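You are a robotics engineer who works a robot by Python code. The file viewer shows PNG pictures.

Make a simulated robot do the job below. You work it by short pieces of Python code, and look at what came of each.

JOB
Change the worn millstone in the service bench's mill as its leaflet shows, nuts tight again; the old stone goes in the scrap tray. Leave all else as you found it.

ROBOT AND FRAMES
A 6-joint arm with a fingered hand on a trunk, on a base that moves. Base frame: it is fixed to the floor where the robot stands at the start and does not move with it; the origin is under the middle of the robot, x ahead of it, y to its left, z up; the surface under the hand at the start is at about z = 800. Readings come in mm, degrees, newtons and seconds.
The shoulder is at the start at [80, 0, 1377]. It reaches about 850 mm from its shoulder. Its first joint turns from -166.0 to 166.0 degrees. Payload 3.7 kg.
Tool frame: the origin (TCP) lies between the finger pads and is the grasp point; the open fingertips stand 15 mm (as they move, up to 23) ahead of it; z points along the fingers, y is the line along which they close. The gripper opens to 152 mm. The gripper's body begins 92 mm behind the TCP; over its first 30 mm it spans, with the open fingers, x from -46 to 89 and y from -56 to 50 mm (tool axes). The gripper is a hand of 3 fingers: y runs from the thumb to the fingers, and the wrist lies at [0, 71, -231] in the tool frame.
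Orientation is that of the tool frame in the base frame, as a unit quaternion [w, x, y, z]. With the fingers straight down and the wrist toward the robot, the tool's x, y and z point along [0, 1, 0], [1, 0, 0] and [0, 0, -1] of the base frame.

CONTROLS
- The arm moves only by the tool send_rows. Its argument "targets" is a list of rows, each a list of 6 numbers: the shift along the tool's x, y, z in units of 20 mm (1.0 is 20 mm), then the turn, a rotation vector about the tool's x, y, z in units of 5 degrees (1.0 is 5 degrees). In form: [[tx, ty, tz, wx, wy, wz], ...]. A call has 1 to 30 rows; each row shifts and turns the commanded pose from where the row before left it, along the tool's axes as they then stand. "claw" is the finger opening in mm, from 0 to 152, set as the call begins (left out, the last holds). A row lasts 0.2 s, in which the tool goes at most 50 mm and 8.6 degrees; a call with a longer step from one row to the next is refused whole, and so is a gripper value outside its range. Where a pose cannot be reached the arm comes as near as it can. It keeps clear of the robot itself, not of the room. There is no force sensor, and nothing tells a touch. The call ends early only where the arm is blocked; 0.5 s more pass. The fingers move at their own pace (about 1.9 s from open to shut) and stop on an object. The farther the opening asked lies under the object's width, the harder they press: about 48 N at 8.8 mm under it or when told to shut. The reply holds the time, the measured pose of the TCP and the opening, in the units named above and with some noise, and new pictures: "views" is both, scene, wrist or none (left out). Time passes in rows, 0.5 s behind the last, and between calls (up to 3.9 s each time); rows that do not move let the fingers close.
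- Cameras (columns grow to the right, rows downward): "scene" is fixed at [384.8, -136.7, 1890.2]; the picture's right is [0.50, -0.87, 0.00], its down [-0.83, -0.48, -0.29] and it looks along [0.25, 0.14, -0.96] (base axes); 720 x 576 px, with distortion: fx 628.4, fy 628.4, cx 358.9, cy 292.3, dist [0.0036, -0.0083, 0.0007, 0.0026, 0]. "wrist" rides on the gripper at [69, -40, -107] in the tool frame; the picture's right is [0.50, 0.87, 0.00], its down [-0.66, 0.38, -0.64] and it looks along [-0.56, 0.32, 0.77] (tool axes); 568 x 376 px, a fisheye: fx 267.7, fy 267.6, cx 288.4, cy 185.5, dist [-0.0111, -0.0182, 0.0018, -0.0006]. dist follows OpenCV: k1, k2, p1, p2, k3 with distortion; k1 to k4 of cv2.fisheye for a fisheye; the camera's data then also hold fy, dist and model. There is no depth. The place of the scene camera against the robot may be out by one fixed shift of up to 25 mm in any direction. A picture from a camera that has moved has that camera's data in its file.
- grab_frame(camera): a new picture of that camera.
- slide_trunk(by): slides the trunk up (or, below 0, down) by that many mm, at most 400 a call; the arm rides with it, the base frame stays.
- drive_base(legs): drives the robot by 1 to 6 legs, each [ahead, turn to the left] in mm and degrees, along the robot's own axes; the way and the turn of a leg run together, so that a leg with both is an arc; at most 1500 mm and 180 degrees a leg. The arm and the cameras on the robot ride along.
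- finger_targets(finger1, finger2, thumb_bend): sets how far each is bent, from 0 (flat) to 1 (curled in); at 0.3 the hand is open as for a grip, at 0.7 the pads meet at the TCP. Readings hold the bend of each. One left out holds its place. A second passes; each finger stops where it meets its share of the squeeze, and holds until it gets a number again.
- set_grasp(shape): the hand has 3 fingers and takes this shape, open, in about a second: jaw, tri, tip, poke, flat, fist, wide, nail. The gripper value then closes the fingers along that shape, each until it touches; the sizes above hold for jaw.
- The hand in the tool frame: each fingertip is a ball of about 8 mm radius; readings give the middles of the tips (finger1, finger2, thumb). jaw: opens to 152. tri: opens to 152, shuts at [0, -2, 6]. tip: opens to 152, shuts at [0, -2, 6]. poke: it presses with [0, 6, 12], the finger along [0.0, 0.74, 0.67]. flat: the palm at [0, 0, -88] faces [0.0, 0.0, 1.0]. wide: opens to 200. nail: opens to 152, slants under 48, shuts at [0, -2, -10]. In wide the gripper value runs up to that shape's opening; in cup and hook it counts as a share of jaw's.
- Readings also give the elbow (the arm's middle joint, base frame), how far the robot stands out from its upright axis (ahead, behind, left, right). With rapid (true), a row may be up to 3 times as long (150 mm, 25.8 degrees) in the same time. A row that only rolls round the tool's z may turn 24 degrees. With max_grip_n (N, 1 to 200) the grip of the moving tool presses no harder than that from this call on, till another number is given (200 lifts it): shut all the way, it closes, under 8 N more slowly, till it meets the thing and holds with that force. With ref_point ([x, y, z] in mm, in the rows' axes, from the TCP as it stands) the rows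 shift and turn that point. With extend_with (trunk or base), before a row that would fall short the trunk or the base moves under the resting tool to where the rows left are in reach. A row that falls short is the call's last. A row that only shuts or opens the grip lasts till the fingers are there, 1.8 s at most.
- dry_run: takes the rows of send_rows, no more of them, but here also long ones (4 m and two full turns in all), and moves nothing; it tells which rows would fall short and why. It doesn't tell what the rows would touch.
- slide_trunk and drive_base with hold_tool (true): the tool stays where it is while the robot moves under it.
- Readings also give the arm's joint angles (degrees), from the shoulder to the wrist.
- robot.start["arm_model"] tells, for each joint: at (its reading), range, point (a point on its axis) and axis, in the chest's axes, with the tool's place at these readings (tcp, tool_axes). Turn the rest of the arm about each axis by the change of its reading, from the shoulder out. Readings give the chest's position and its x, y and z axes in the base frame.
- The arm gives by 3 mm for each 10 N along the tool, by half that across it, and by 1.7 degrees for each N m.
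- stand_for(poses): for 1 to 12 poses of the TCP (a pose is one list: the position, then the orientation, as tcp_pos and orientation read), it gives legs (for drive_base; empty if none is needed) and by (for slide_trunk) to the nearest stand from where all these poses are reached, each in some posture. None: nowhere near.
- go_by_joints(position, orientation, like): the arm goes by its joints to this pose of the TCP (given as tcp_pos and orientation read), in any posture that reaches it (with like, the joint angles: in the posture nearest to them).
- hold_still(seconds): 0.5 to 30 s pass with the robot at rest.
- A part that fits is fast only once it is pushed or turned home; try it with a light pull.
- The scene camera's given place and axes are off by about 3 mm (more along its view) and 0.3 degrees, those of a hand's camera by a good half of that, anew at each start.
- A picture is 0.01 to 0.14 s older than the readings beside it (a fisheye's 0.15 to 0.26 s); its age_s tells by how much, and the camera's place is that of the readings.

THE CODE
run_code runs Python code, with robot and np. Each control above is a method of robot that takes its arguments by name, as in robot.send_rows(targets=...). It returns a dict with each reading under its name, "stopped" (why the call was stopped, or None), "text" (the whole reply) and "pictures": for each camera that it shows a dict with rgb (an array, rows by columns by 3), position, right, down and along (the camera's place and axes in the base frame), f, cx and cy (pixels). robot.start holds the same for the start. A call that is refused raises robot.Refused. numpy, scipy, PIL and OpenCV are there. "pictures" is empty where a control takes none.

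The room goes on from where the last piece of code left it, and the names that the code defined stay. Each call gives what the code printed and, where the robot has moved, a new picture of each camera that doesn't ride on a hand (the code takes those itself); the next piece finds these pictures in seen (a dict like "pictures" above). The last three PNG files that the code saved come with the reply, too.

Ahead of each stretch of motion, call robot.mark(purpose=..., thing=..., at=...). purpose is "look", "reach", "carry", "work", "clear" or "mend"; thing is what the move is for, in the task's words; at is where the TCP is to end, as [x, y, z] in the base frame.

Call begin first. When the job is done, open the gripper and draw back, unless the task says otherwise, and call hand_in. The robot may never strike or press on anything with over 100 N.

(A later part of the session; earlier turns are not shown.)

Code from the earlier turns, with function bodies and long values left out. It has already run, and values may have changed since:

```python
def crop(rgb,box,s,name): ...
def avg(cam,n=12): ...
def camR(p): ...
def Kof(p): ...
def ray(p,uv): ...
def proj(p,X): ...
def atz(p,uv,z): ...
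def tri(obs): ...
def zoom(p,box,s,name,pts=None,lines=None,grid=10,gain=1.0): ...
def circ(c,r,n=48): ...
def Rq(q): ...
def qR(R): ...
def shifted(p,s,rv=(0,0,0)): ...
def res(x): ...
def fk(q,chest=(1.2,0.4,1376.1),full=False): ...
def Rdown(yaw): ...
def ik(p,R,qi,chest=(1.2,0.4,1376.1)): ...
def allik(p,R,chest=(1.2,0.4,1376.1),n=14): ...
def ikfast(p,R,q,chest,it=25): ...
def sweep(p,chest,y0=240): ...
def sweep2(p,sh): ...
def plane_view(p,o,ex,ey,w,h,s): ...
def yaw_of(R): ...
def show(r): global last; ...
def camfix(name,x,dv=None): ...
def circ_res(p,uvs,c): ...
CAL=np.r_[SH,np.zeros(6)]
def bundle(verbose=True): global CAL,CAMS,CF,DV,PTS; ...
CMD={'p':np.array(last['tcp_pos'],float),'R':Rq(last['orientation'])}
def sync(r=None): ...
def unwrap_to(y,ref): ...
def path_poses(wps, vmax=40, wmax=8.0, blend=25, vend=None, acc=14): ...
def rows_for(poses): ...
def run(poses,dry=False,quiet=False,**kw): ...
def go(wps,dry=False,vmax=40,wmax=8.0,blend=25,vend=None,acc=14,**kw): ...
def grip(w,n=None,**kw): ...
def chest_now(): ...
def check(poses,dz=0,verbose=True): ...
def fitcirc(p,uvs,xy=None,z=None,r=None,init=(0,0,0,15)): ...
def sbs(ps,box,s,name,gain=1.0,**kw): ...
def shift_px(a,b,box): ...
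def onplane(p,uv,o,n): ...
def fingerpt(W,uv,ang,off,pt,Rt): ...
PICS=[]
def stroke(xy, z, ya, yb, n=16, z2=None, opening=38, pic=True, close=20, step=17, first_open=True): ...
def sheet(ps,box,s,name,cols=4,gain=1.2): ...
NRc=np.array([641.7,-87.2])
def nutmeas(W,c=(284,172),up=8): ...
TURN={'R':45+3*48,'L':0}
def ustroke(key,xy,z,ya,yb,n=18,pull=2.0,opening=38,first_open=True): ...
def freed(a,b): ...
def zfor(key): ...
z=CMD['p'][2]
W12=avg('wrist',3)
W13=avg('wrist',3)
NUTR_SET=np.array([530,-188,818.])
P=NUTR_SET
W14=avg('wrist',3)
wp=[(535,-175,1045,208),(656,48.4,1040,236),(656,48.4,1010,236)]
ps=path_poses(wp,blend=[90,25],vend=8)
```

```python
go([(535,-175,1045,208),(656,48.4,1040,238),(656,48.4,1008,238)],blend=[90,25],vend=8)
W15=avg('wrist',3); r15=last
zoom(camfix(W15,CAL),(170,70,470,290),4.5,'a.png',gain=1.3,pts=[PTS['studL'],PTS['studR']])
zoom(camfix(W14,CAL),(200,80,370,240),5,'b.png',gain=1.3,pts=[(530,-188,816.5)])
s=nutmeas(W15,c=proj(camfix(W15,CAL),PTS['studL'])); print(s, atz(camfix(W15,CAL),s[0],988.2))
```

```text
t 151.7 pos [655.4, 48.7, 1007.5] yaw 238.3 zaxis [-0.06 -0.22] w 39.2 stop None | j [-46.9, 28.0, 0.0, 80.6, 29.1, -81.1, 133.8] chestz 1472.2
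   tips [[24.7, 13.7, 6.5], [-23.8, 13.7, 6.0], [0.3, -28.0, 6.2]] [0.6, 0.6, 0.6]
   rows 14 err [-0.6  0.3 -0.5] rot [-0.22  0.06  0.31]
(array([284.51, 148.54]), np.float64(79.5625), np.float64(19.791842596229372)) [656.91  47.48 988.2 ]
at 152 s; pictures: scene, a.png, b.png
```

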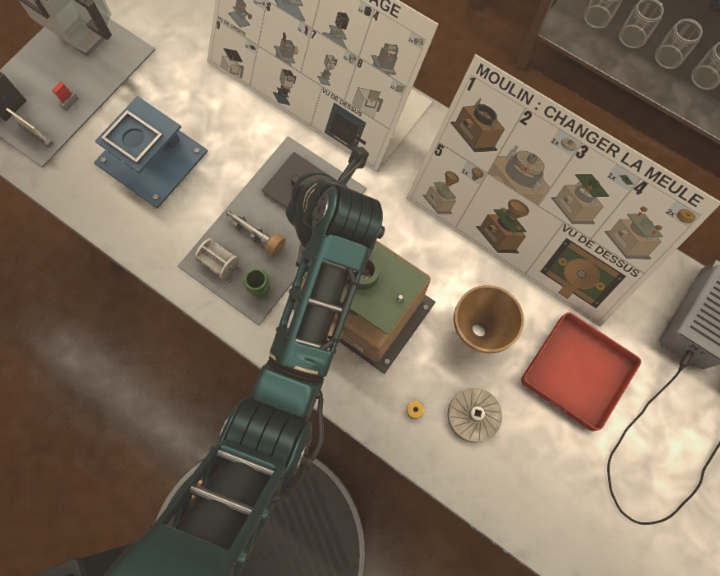

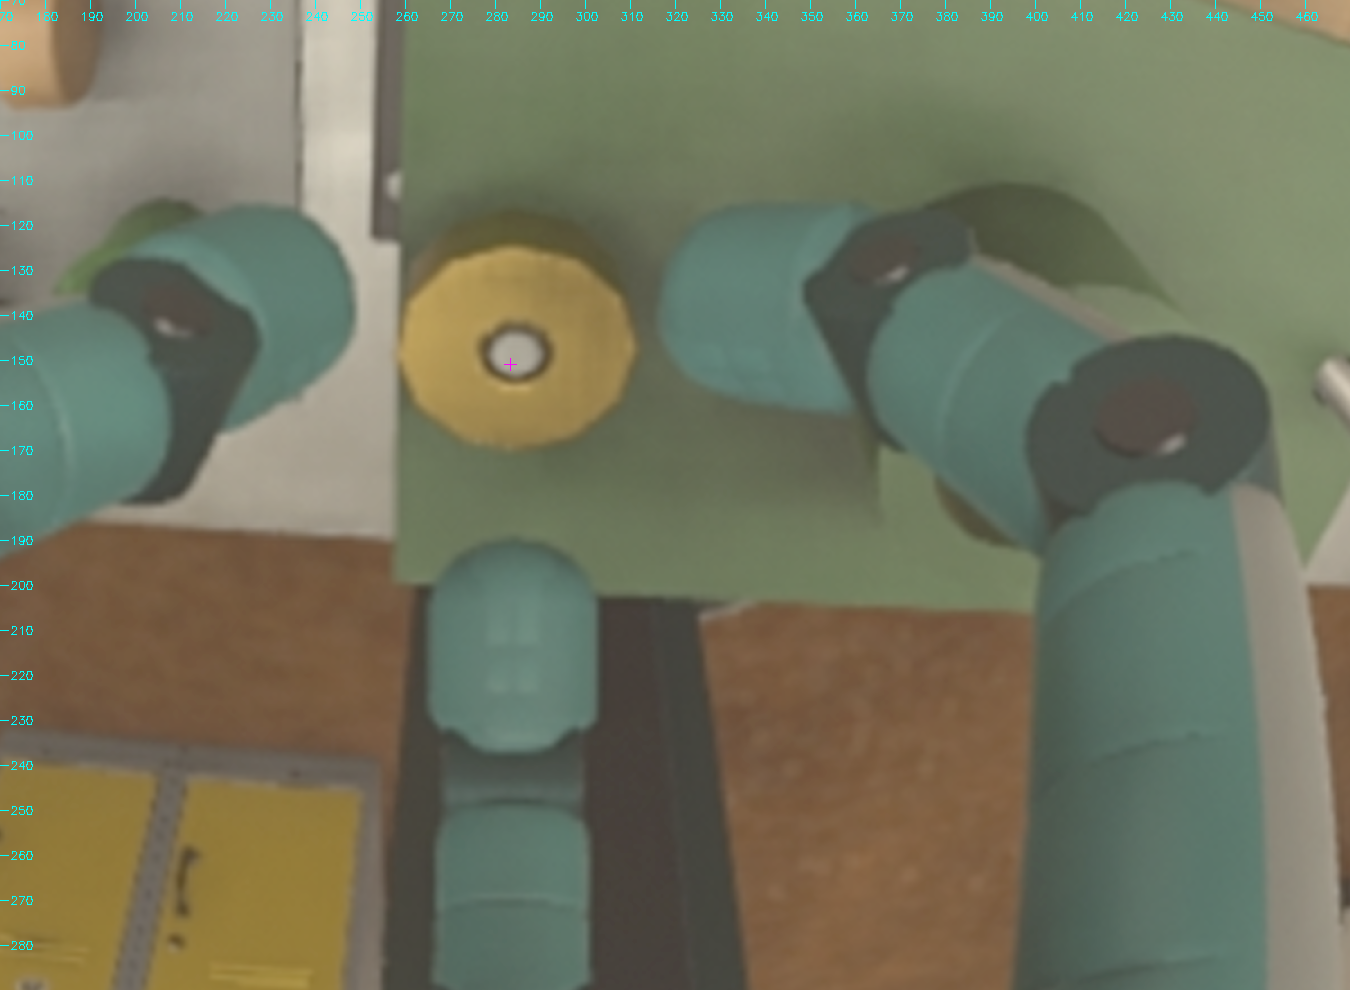

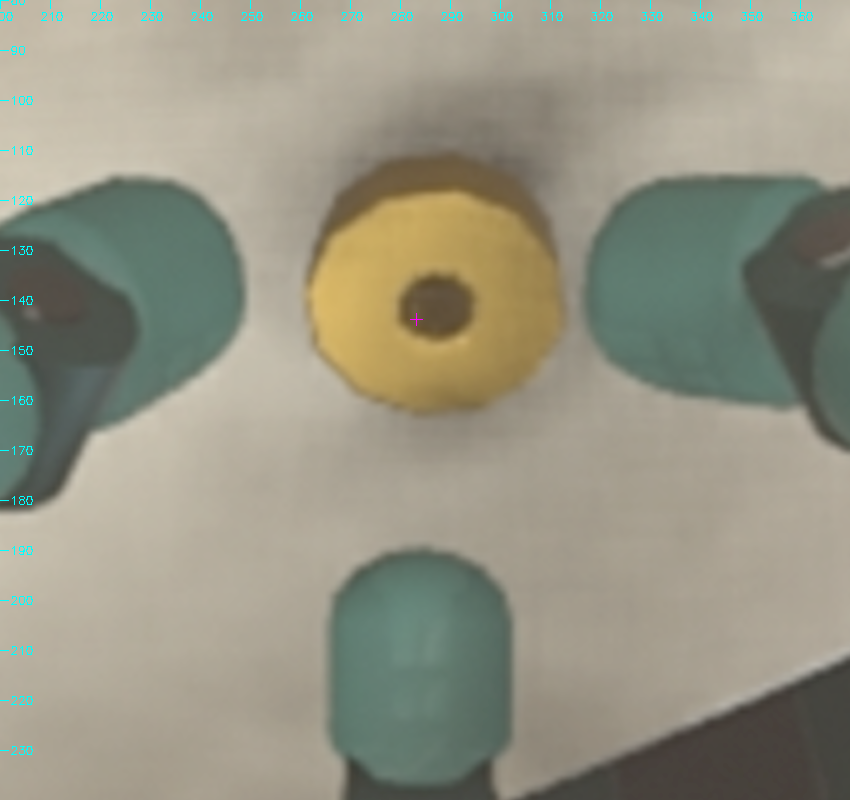

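```python
NLc=np.array([656.5,47.9])
go([(656.5,47.9,988.3,236)],vmax=10,acc=7,vend=5,claw=38)
robot.mark(purpose='work',thing='left nut',at=[656.5,47.9,988.3])
Wa=avg('wrist',2); P=np.r_[NLc,988.3]
run([(P,236)]*3+[(P,y) for y in (240,248,262,278,291)],claw=18,max_grip_n=45)
Wb=avg('wrist',2); TURN['L']=55; PICS.append((Wa,None,Wb,last)); print(nutmeas(Wa),nutmeas(Wb))
def stroke2(key,xy,z,ya,yb,n=16,opening=38,dz=0,close=20,step=19):
    P=np.r_[xy,z]
    y0=unwrap_to(yaw_of(CMD['R']),250); k=int(np.ceil(abs(ya-y0)/20))
    run([(P,y0)]+[(P,y0+(ya-y0)*(i+1)/k) for i in range(k)],claw=opening,quiet=True)
    Wa=avg('wrist',2); ra=last
    k=int(np.ceil(abs(yb-ya)/step))
    run([(P,ya)]*2+[(P,ya+(yb-ya)*(i+1)/k) for i in range(k)],claw=close,max_grip_n=n,quiet=True)
    Wb=avg('wrist',2); PICS.append((Wa,ra,Wb,last)); TURN[key]+=yb-ya
    a=nutmeas(Wa); b=nutmeas(Wb)
    print('t',last['time'],'turn',TURN[key],'err',np.array(last['tcp_pos'])-CMD['p'],'lag %.1f'%(unwrap_to(yaw_of(Rq(last['orientation'])),yb)-yb),'w',last['width'],'| open',a[0],round(a[1]),round(a[2],2),'| shut',b[0],round(b[1]),round(b[2],2))
    return a,b
def zfor(key): return 988.0+TURN[key]/360*1.0
for i in range(3): stroke2('L',NLc,zfor('L'),236,292)
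sheet([p[0] for p in PICS[-4:]]+[p[2] for p in PICS[-4:]],(245,125,325,205),4.5,'a.png',cols=4)
zoom(PICS[-1][0],(170,90,470,290),4.5,'b.png',gain=1.4);zoom(PICS[-1][2],(170,90,470,290),4.5,'c.png',gain=1.4)
```

```text
t 152.6 pos [656.4, 48.5, 988.8] yaw 236.2 zaxis [-0.14 -0.08] w 38.2 stop None | j [-47.0, 27.4, 0.0, 77.6, 28.5, -77.0, 133.8] chestz 1472.3
   tips [[24.7, 13.7, 6.5], [-23.8, 13.7, 6.0], [0.1, -27.2, 6.2]] [0.6, 0.6, 0.6]
   rows 3 err [-0.1  0.6  0.5] rot [-0.08  0.14  0.17]
t 155.3 pos [654.1, 49.0, 989.2] yaw 291.3 zaxis [0.09 0.13] w 25.7 stop None | j [-44.9, 40.2, 0.0, 54.0, 39.9, -101.9, 82.0] chestz 1472.2
   tips [[17.4, 10.5, 5.6], [-16.6, 8.8, 4.5], [0.3, -17.7, 4.9]] [0.65, 0.65, 0.64]
   rows 8 err [-2.4  1.1  0.9] rot [ 0.13 -0.09  0.32]
(array([283.07, 167.69]), np.float64(98.6875), np.float64(21.55271617434181)) (array([285.73, 172.21]), np.float64(105.03125), np.float64(21.752182333064127))
t 159.4 turn 111 err [-0.2   1.5  -1.05] lag 0.0 w 27.3 | open [281.24 170.74] 100 21.8 | shut [284.09 173.28] 106 21.88
t 163.4 turn 167 err [-0.7   0.5  -0.51] lag 0.3 w 26.9 | open [280.75 172.61] 99 21.78 | shut [282.38 172.44] 100 21.88
t 167.6 turn 223 err [-0.4   0.2   0.44] lag 0.1 w 26.3 | open [282.22 172.46] 99 22.03 | shut [281.91 172.91] 104 22.34
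at 168 s; pictures: scene, a.png, b.png, c.png
```

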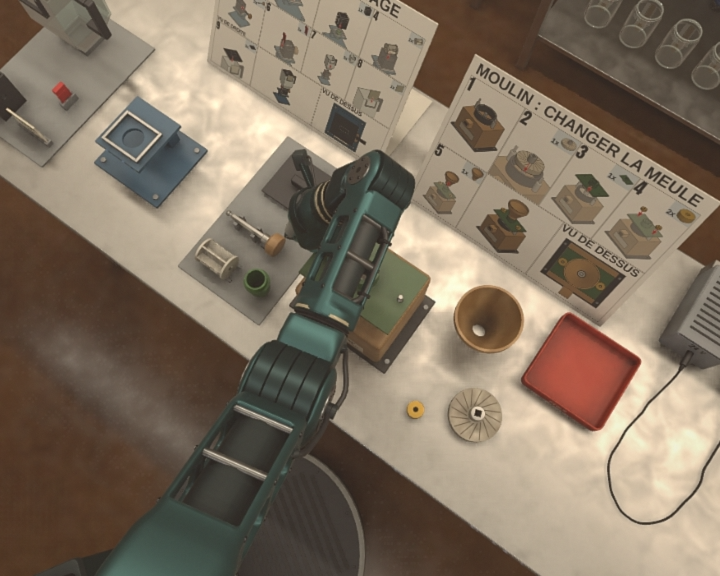

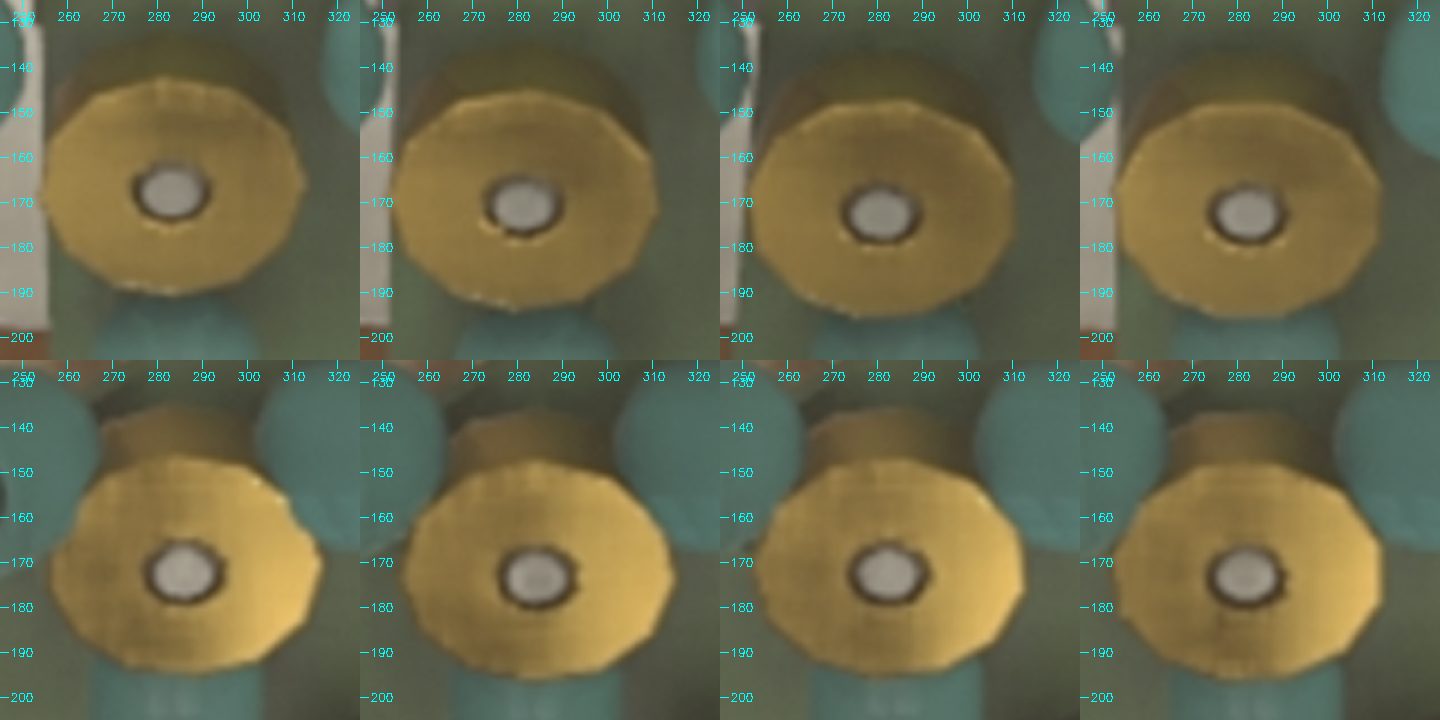

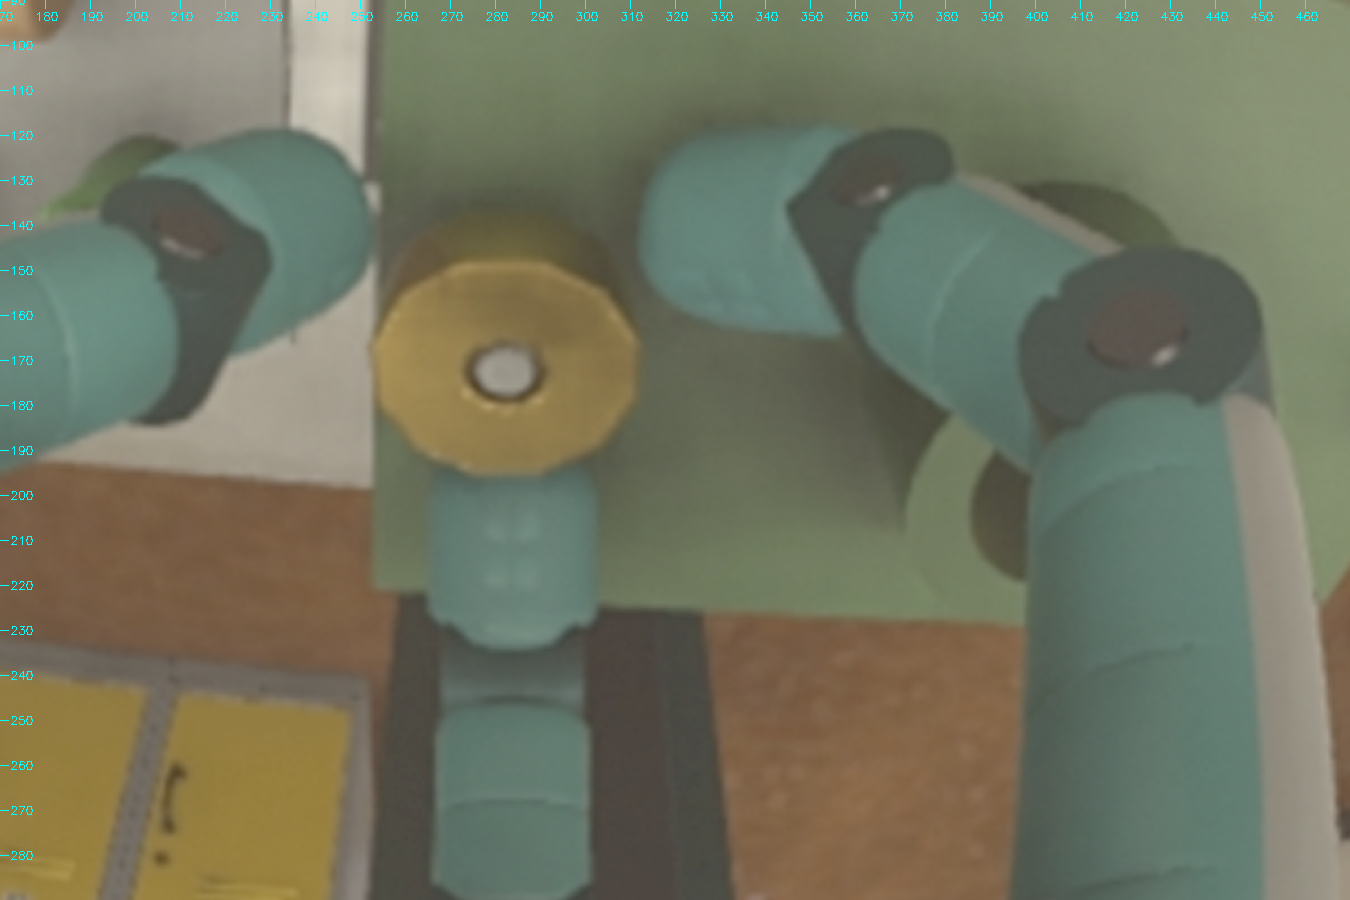

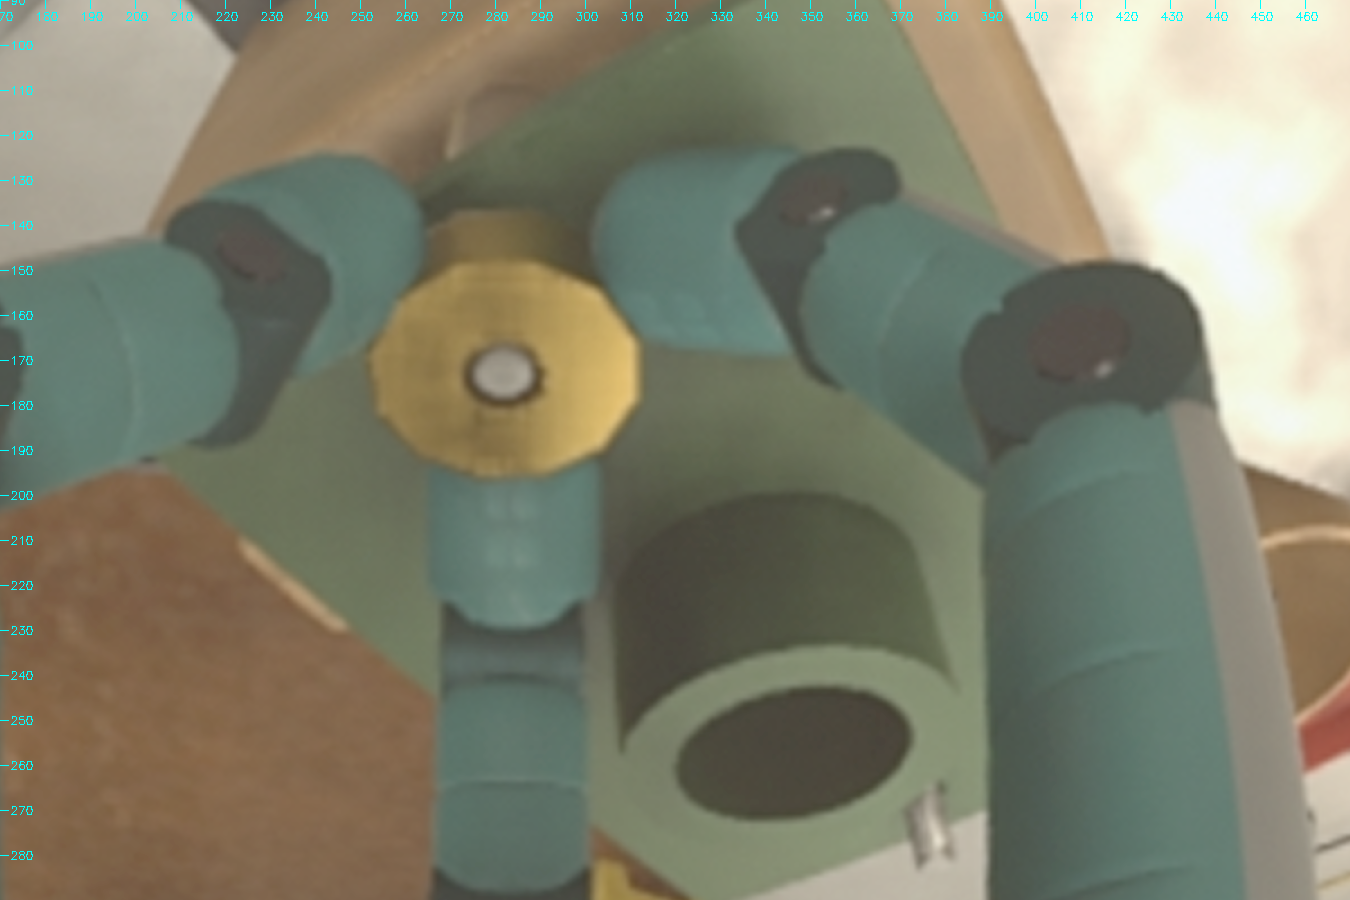

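```python
NLc=np.array([655.9,48.6])
for i in range(12): stroke2('L',NLc,zfor('L'),235.5,293)
sheet([p[0] for p in PICS[-4:]]+[p[2] for p in PICS[-4:]],(245,125,325,205),4.5,'a.png',cols=4)
```

```text
t 172.3 turn 280.5 err [-1.2   1.   -1.72] lag 0.4 w 26.9 | open [283.73 170.68] 100 22.61 | shut [283.71 170.7 ] 103 22.67
t 176.9 turn 338.0 err [-2.6   0.   -0.48] lag 0.3 w 27.6 | open [283.4  172.27] 100 22.74 | shut [284.78 171.62] 103 22.76
t 182.2 turn 395.5 err [-1.6   0.   -0.84] lag 0.5 w 27.6 | open [282.24 171.01] 100 22.99 | shut [282.56 171.71] 99 22.85
t 186.6 turn 453.0 err [ 0.9 -0.4 -1.1] lag 0.5 w 27.5 | open [281.69 170.41] 104 23.42 | shut [281.99 170.71] 105 23.44
t 191.2 turn 510.5 err [-1.5   0.   -0.36] lag 0.2 w 26.1 | open [282.57 170.46] 103 23.65 | shut [283.2  170.24] 102 23.72
t 195.6 turn 568.0 err [-1.8  -0.6  -1.12] lag 0.2 w 26.8 | open [282.86 169.47] 97 23.63 | shut [285.01 171.  ] 106 23.95
t 200.2 turn 625.5 err [-0.4   0.5  -0.88] lag 0.5 w 26.0 | open [282.47 169.06] 103 23.95 | shut [282.39 171.53] 95 23.95
t 204.7 turn 683.0 err [-0.8   0.   -0.64] lag 0.4 w 26.3 | open [283.76 168.55] 101 24.31 | shut [281.95 170.81] 100 24.31
t 209.8 turn 740.5 err [-2.  -0.1 -1. ] lag 0.1 w 28.1 | open [282.88 168.65] 100 24.51 | shut [284.18 169.54] 97 24.47
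t 214.2 turn 798.0 err [ 1.1   0.4  -1.56] lag 0.1 w 26.7 | open [282.96 169.78] 96 24.14 | shut [283.81 172.09] 94 24.3
t 218.8 turn 855.5 err [-0.4   0.5  -0.32] lag 0.2 w 26.8 | open [284.15 168.82] 97 24.63 | shut [282.73 171.21] 88 24.52
t 224.1 turn 913.0 err [-0.6  -1.1  -0.08] lag 0.1 w 25.6 | open [284.15 167.89] 95 24.98 | shut [282.9  168.08] 88 24.88
at 224 s; pictures: scene, a.png
```

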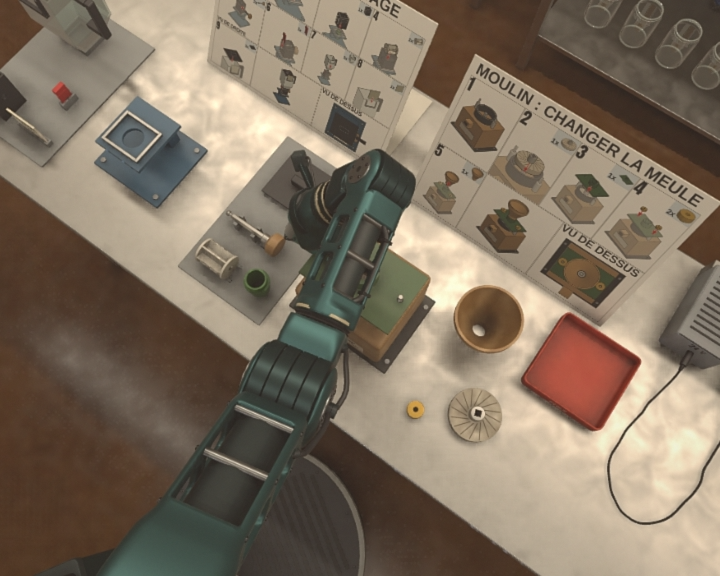

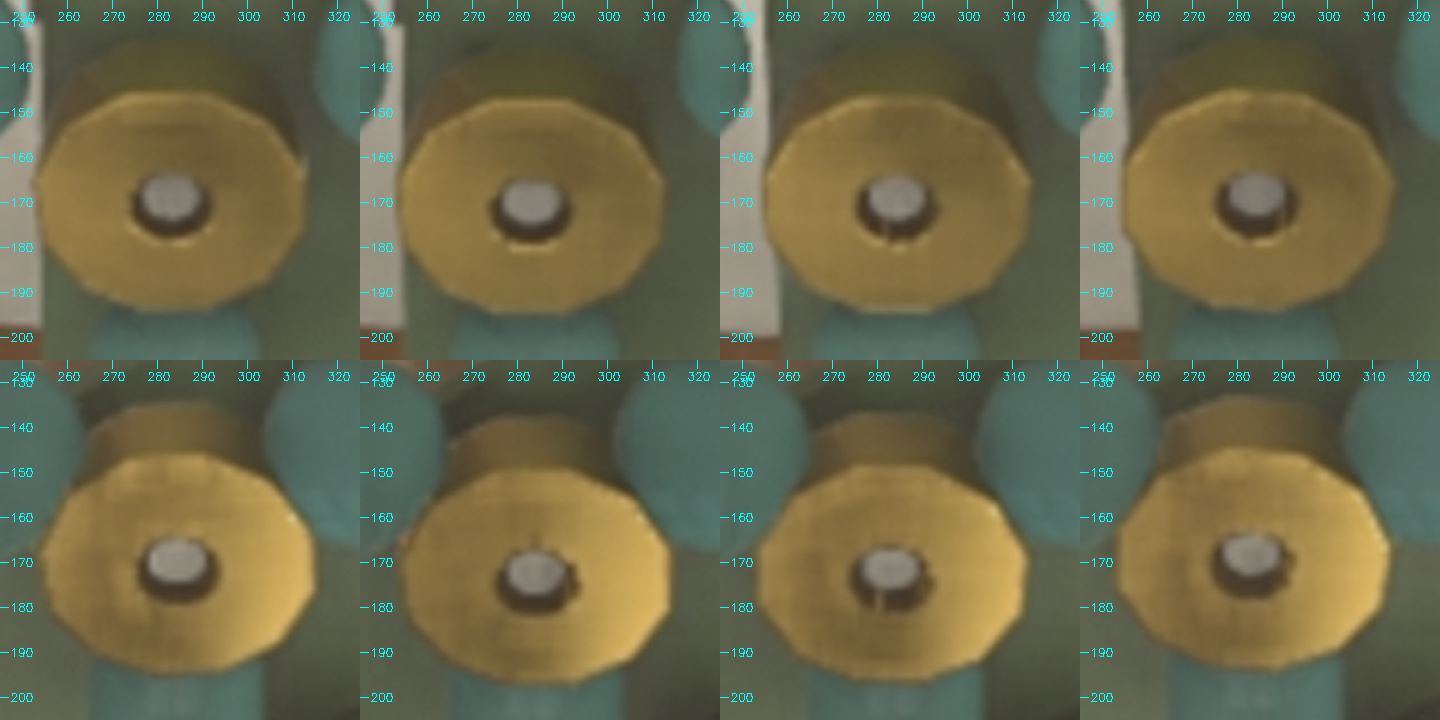

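```python
NLc=np.array([656.0,48.3])
def zfor(key): return 986.9+TURN[key]/360*1.0
for i in range(11): stroke2('L',NLc,zfor('L'),235.5,292.5)
for i in range(3):
    a,b=ustroke('L',NLc,zfor('L')-0.6,235.5,292.5,pull=2.5)
    if freed(a,b): break
sheet([p[0] for p in PICS[-4:]]+[p[2] for p in PICS[-4:]],(245,125,325,205),4.5,'a.png',cols=4)
```

```text
t 228.2 turn 970.0 err [-1.9   0.   -1.14] lag 0.2 w 28.0 | open [280.66 169.4 ] 88 25.09 | shut [283.44 171.09] 85 25.32
t 232.4 turn 1027.0 err [-1.4   0.4  -0.79] lag -0.0 w 26.0 | open [280.85 169.98] 87 25.05 | shut [283.81 171.95] 79 24.86
t 236.6 turn 1084.0 err [-0.5  -0.9  -1.25] lag 0.2 w 27.2 | open [281.96 169.17] 89 25.58 | shut [282.08 171.2 ] 79 25.13
t 240.6 turn 1141.0 err [-1.6  -0.6  -2.31] lag -0.0 w 25.9 | open [281.96 169.34] 81 25.54 | shut [283.38 170.56] 76 25.44
t 245.1 turn 1198.0 err [-0.8  -1.3  -0.77] lag -0.2 w 25.3 | open [281.99 169.85] 82 25.6 | shut [285.07 171.12] 75 25.53
t 249.8 turn 1255.0 err [-0.8   1.4  -0.83] lag 0.2 w 27.5 | open [281.27 170.36] 77 25.57 | shut [282.75 171.85] 70 25.51
t 254.0 turn 1312.0 err [-0.9   0.3  -0.79] lag -0.0 w 27.2 | open [283.22 169.32] 78 25.9 | shut [282.26 170.  ] 69 25.58
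t 258.5 turn 1369.0 err [-0.2   0.    0.16] lag -0.2 w 27.9 | open [282.33 168.42] 77 26.11 | shut [282.57 169.37] 70 25.91
t 262.7 turn 1426.0 err [-1.2  0.5 -0.4] lag -0.2 w 27.3 | open [283.01 169.43] 72 25.79 | shut [284.59 170.37] 58 25.64
t 267.7 turn 1483.0 err [-1.    0.2   0.14] lag 0.2 w 27.7 | open [283.22 169.53] 71 26.05 | shut [283.19 170.91] 44 26.16
t 272.1 turn 1540.0 err [ 0.1  -0.9  -0.62] lag 0.1 w 27.7 | open [284.82 167.93] 63 26.47 | shut [282.31 169.99] 56 26.48
t 276.6 turn 1597.0 err [-1.9  -2.2   0.32] lag 0.1 w 27.1 | open [283.83 167.64] 67 26.89 | shut [280.9  169.92] 18 26.06
at 277 s; pictures: scene, a.png
```

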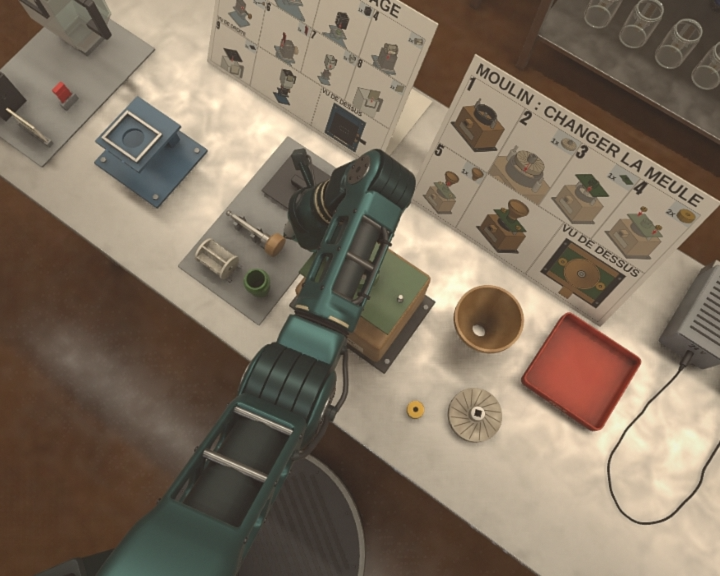

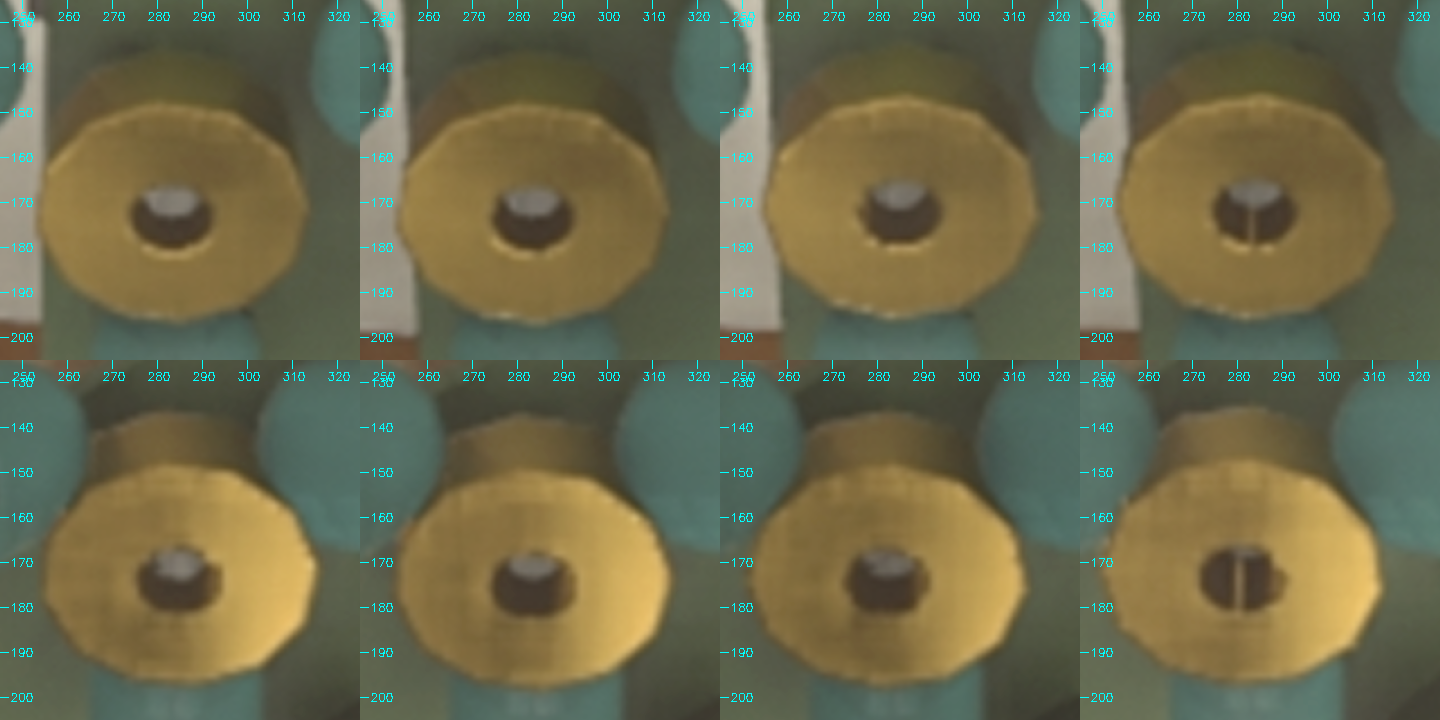

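```python
NUTL_SET=np.array([487,-118,817.])
robot.mark(purpose='carry',thing='left nut',at=NUTL_SET.tolist())
z=CMD['p'][2]; print(z)
run([(np.r_[NLc,z+d],292.5) for d in (2,5,8,12)])
W16=avg('wrist',3); r16=last
sbs([PICS[-1][2],W16],(230,100,340,220),6,'a.png',gain=1.3)
```

```text
993.0777777777778
t 277.8 pos [654.6, 48.5, 1005.3] yaw 292.5 zaxis [0.22 0.04] w 27.1 stop None | j [-45.0, 40.3, 0.0, 57.7, 40.2, -105.5, 83.6] chestz 1471.6
   tips [[15.5, 8.6, 5.0], [-15.4, 9.2, 4.7], [0.2, -21.0, 5.2]] [0.65, 0.65, 0.62]
   rows 4 err [-1.4   0.2   0.22] rot [ 0.04 -0.22 -0.01]
at 278 s; pictures: scene, a.png
```

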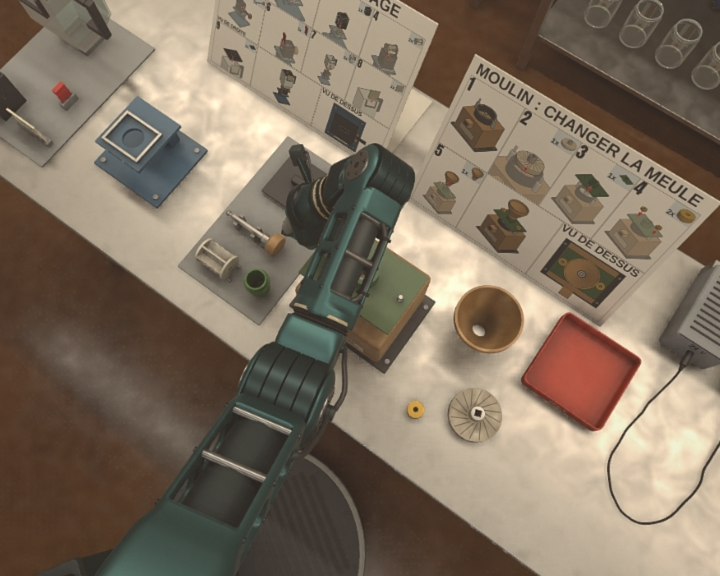

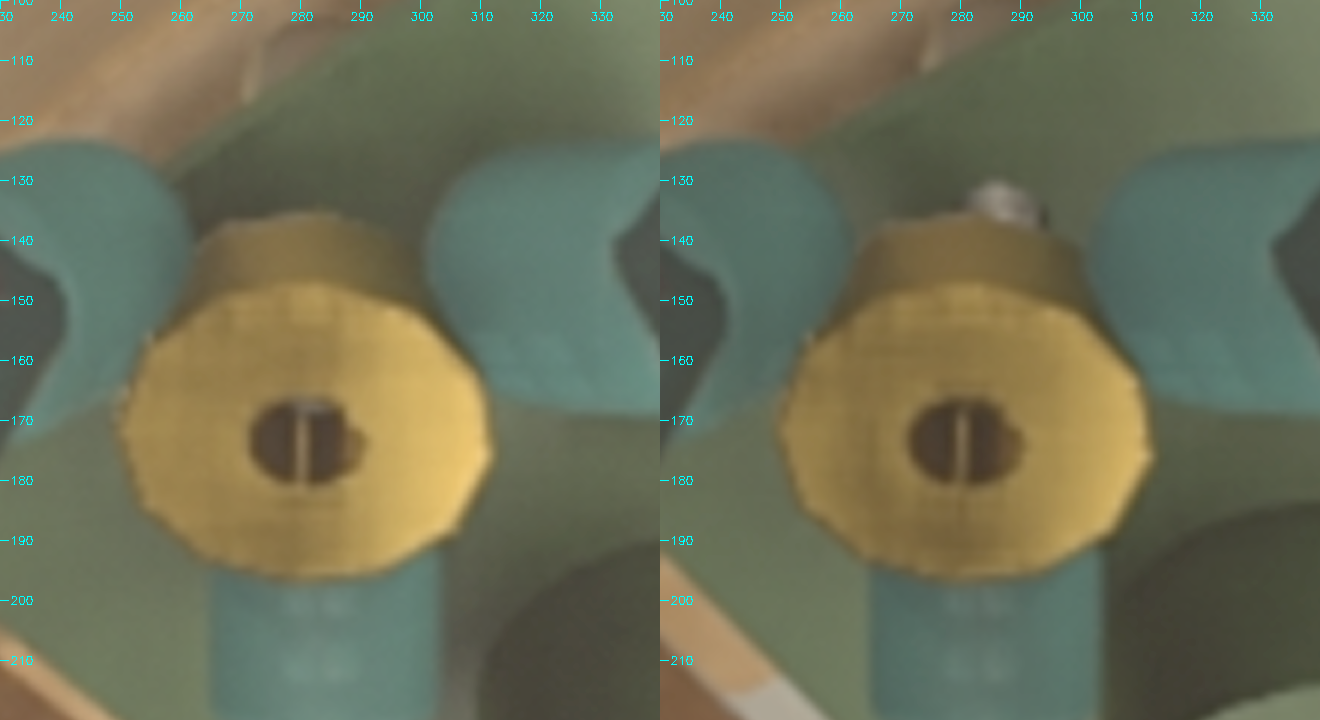

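```python
NUTL_SET=np.array([480,-126,815.5])
robot.mark(purpose='carry',thing='left nut',at=NUTL_SET.tolist())
wp=[(656,48.3,1035,285),(600,-20,1040,235),(490,-122,1020,196),(480,-126,826,190)]
ps=path_poses(wp,blend=[20,30,70],vend=8,vmax=38)+[(np.array([480,-126,820.5]),190),(np.array([480,-126,817.]),190),(NUTL_SET,190)]
o=check(ps,verbose=False); print(max(e for q,e in o)); run(ps,dry=True)
```

```text
0.03874760726973606
22 every row is in reach
fingertips at the last pose, as now bent (base frame): [[473.0, -143.0, 811.0], [468.0, -111.0, 811.0], [500.0, -122.0, 811.0]]
at 278 s; pictures: scene
```

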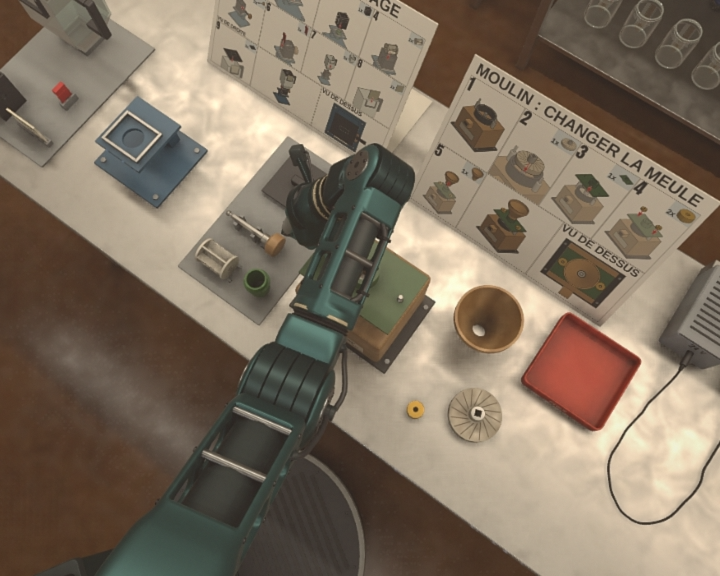

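```python
run(ps)
W17=avg('wrist',3); r17=last
robot.mark(purpose='clear',thing='left nut',at=[480,-126,842])
P=NUTL_SET
run([(P,190),(P+[0,0,2],190),(P+[0,0,9],190),(P+[0,0,26],190)],claw=40)
W18=avg('wrist',3); r18=last
sbs([W17,W18],(230,100,340,220),6,'a.png',gain=1.3)
S2=avg('scene',8); zoom(S2,(280,200,445,385),7,'b.png',grid=10,gain=1.3)
```

```text
t 282.7 pos [479.8, -124.8, 815.3] yaw 190.0 zaxis [-0.16 -0.01] w 26.9 stop None | j [-24.9, -7.2, 0.0, 86.6, 20.7, -43.6, 147.1] chestz 1471.6
   tips [[15.5, 8.6, 5.0], [-15.4, 9.2, 4.7], [0.2, -21.0, 5.2]] [0.65, 0.65, 0.62]
   rows 22 err [-0.2  1.2 -0.2] rot [-0.01  0.16 -0.02]
t 285.3 pos [478.8, -125.5, 841.3] yaw 190.0 zaxis [-0.16 -0.01] w 41.7 stop None | j [-25.0, -8.5, 0.0, 93.7, 18.7, -49.0, 150.1] chestz 1471.6
   tips [[23.8, 14.0, 6.3], [-24.4, 13.5, 6.3], [0.2, -28.3, 5.8]] [0.6, 0.6, 0.59]
   rows 4 err [-1.2  0.5 -0.2] rot [-0.01  0.16 -0.02]
at 285 s; pictures: scene, a.png, b.png
```

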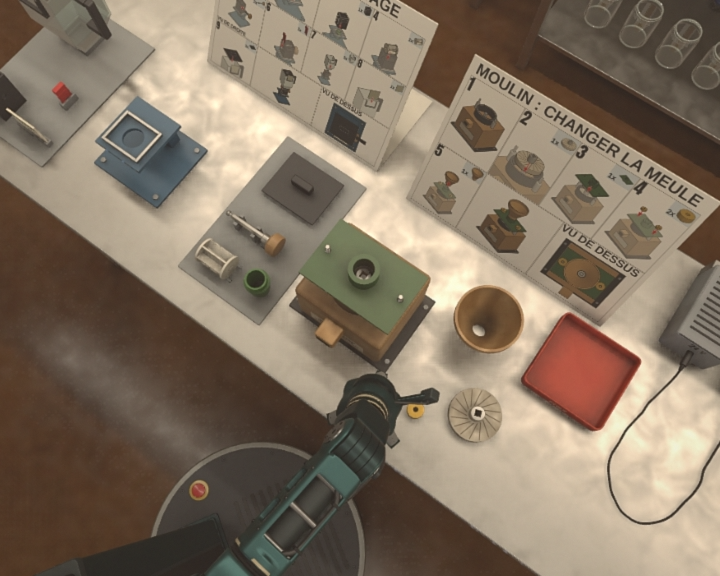

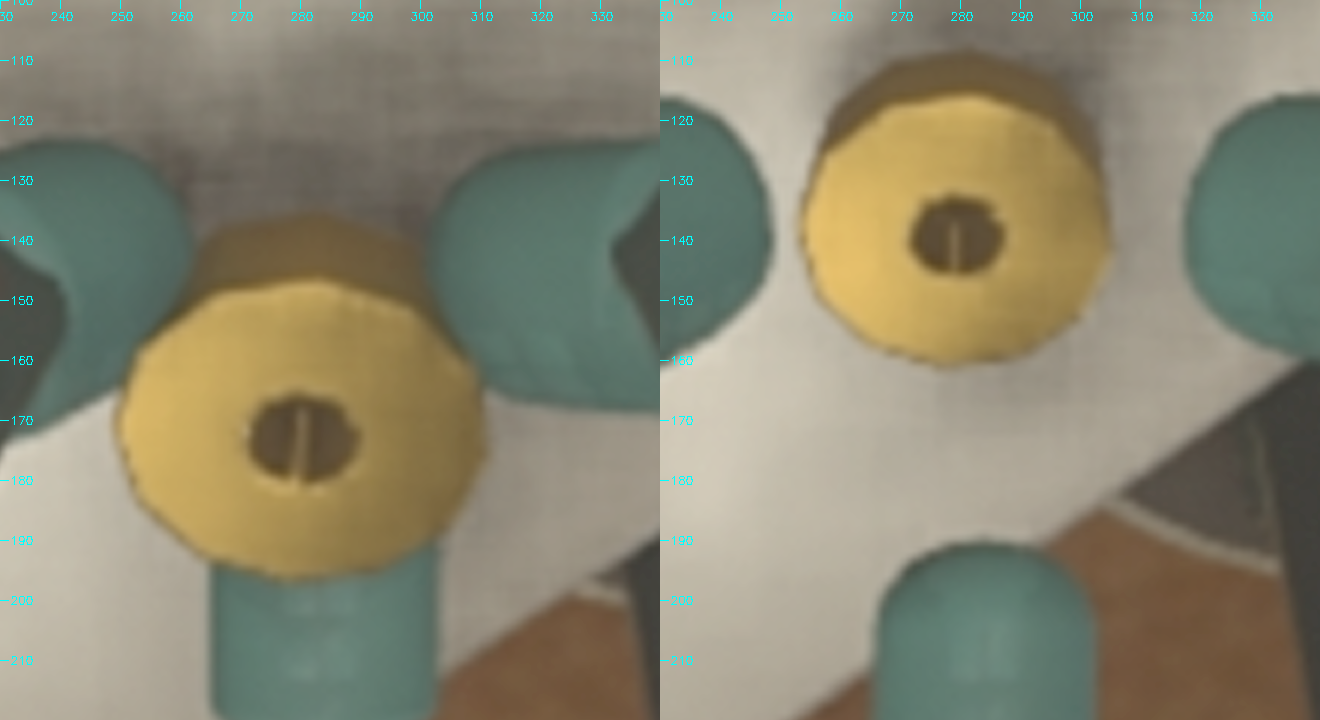

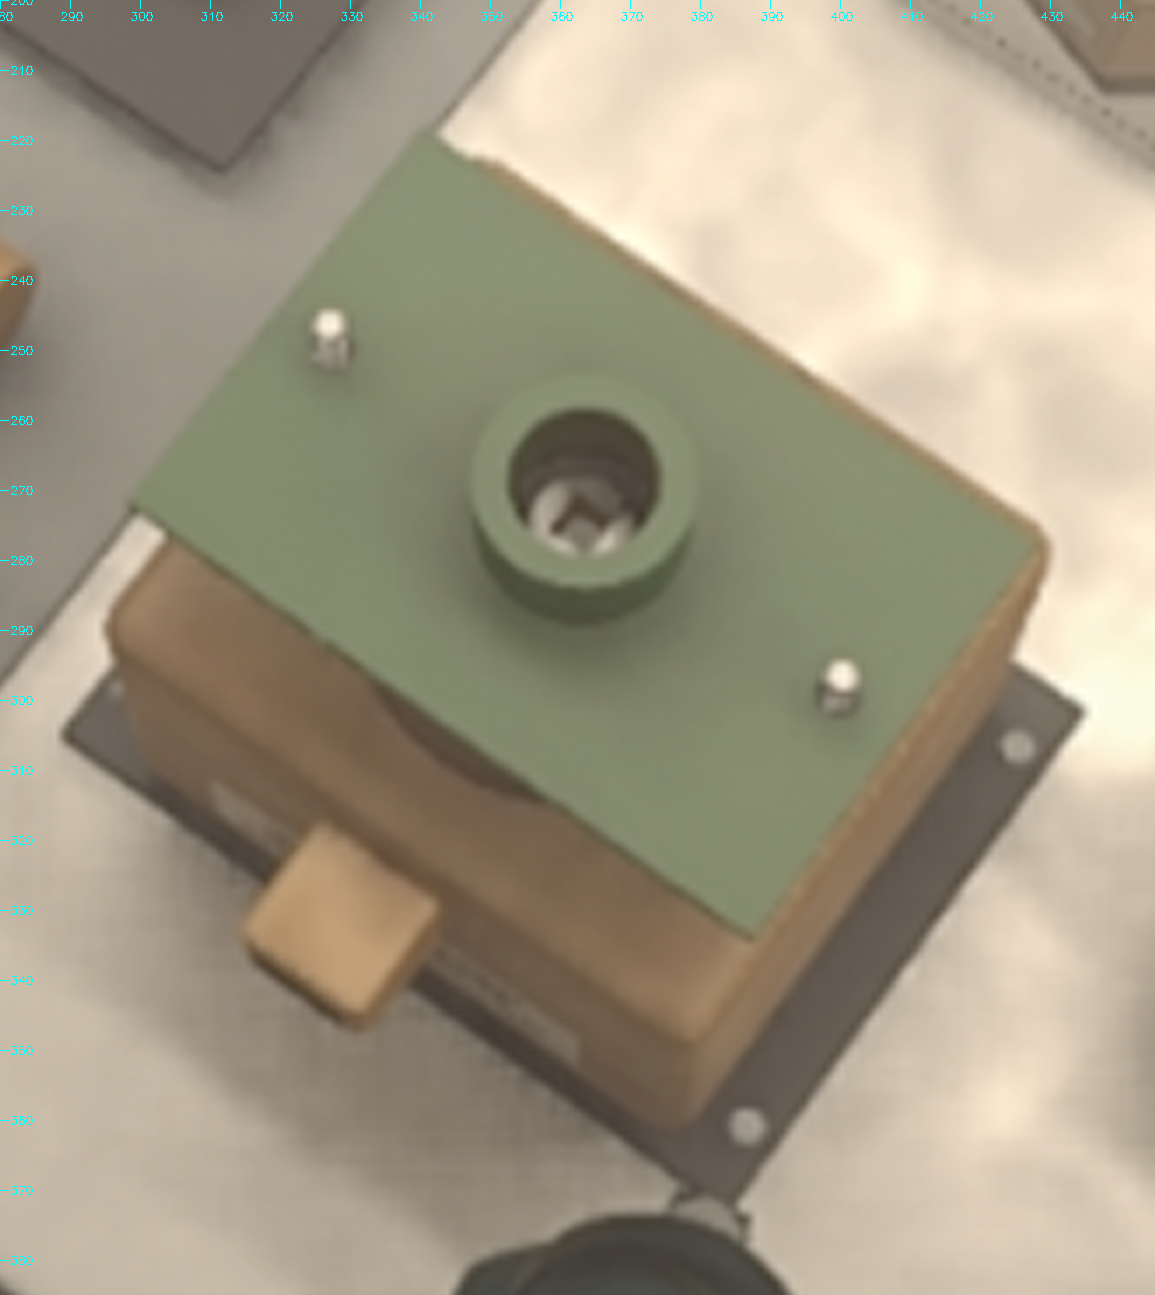

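```python
PC=np.array([648.5,-19.6])
robot.mark(purpose='reach',thing='cover plate',at=[648.5,-19.6,996])
go([(490,-120,1030,197),(648.5,-19.6,1050,234),(648.5,-19.6,1022,234)],blend=[80,25],vend=8,claw=64)
W19=avg('wrist',4); r19=last
w=camfix(W19,CAL)
zoom(w,(100,20,470,270),3.7,'a.png',gain=1.3,pts=[PTS[k] for k in ('studL','studR','plFL','plFR','plNL','plNR')],lines=[circ(CF['collar'][:3],16.5)])
```

```text
t 288.1 pos [648.5, -18.9, 1022.6] yaw 233.9 zaxis [ 0.07 -0.14] w 65.5 stop None | j [-38.7, 25.7, 0.0, 88.1, 30.5, -87.3, 133.3] chestz 1471.3
   tips [[36.4, 19.8, 5.5], [-34.5, 20.2, 6.3], [0.4, -40.5, 5.8]] [0.53, 0.53, 0.53]
   rows 12 err [0.  0.7 0.6] rot [-0.14 -0.07 -0.11]
at 288 s; pictures: scene, a.png
```

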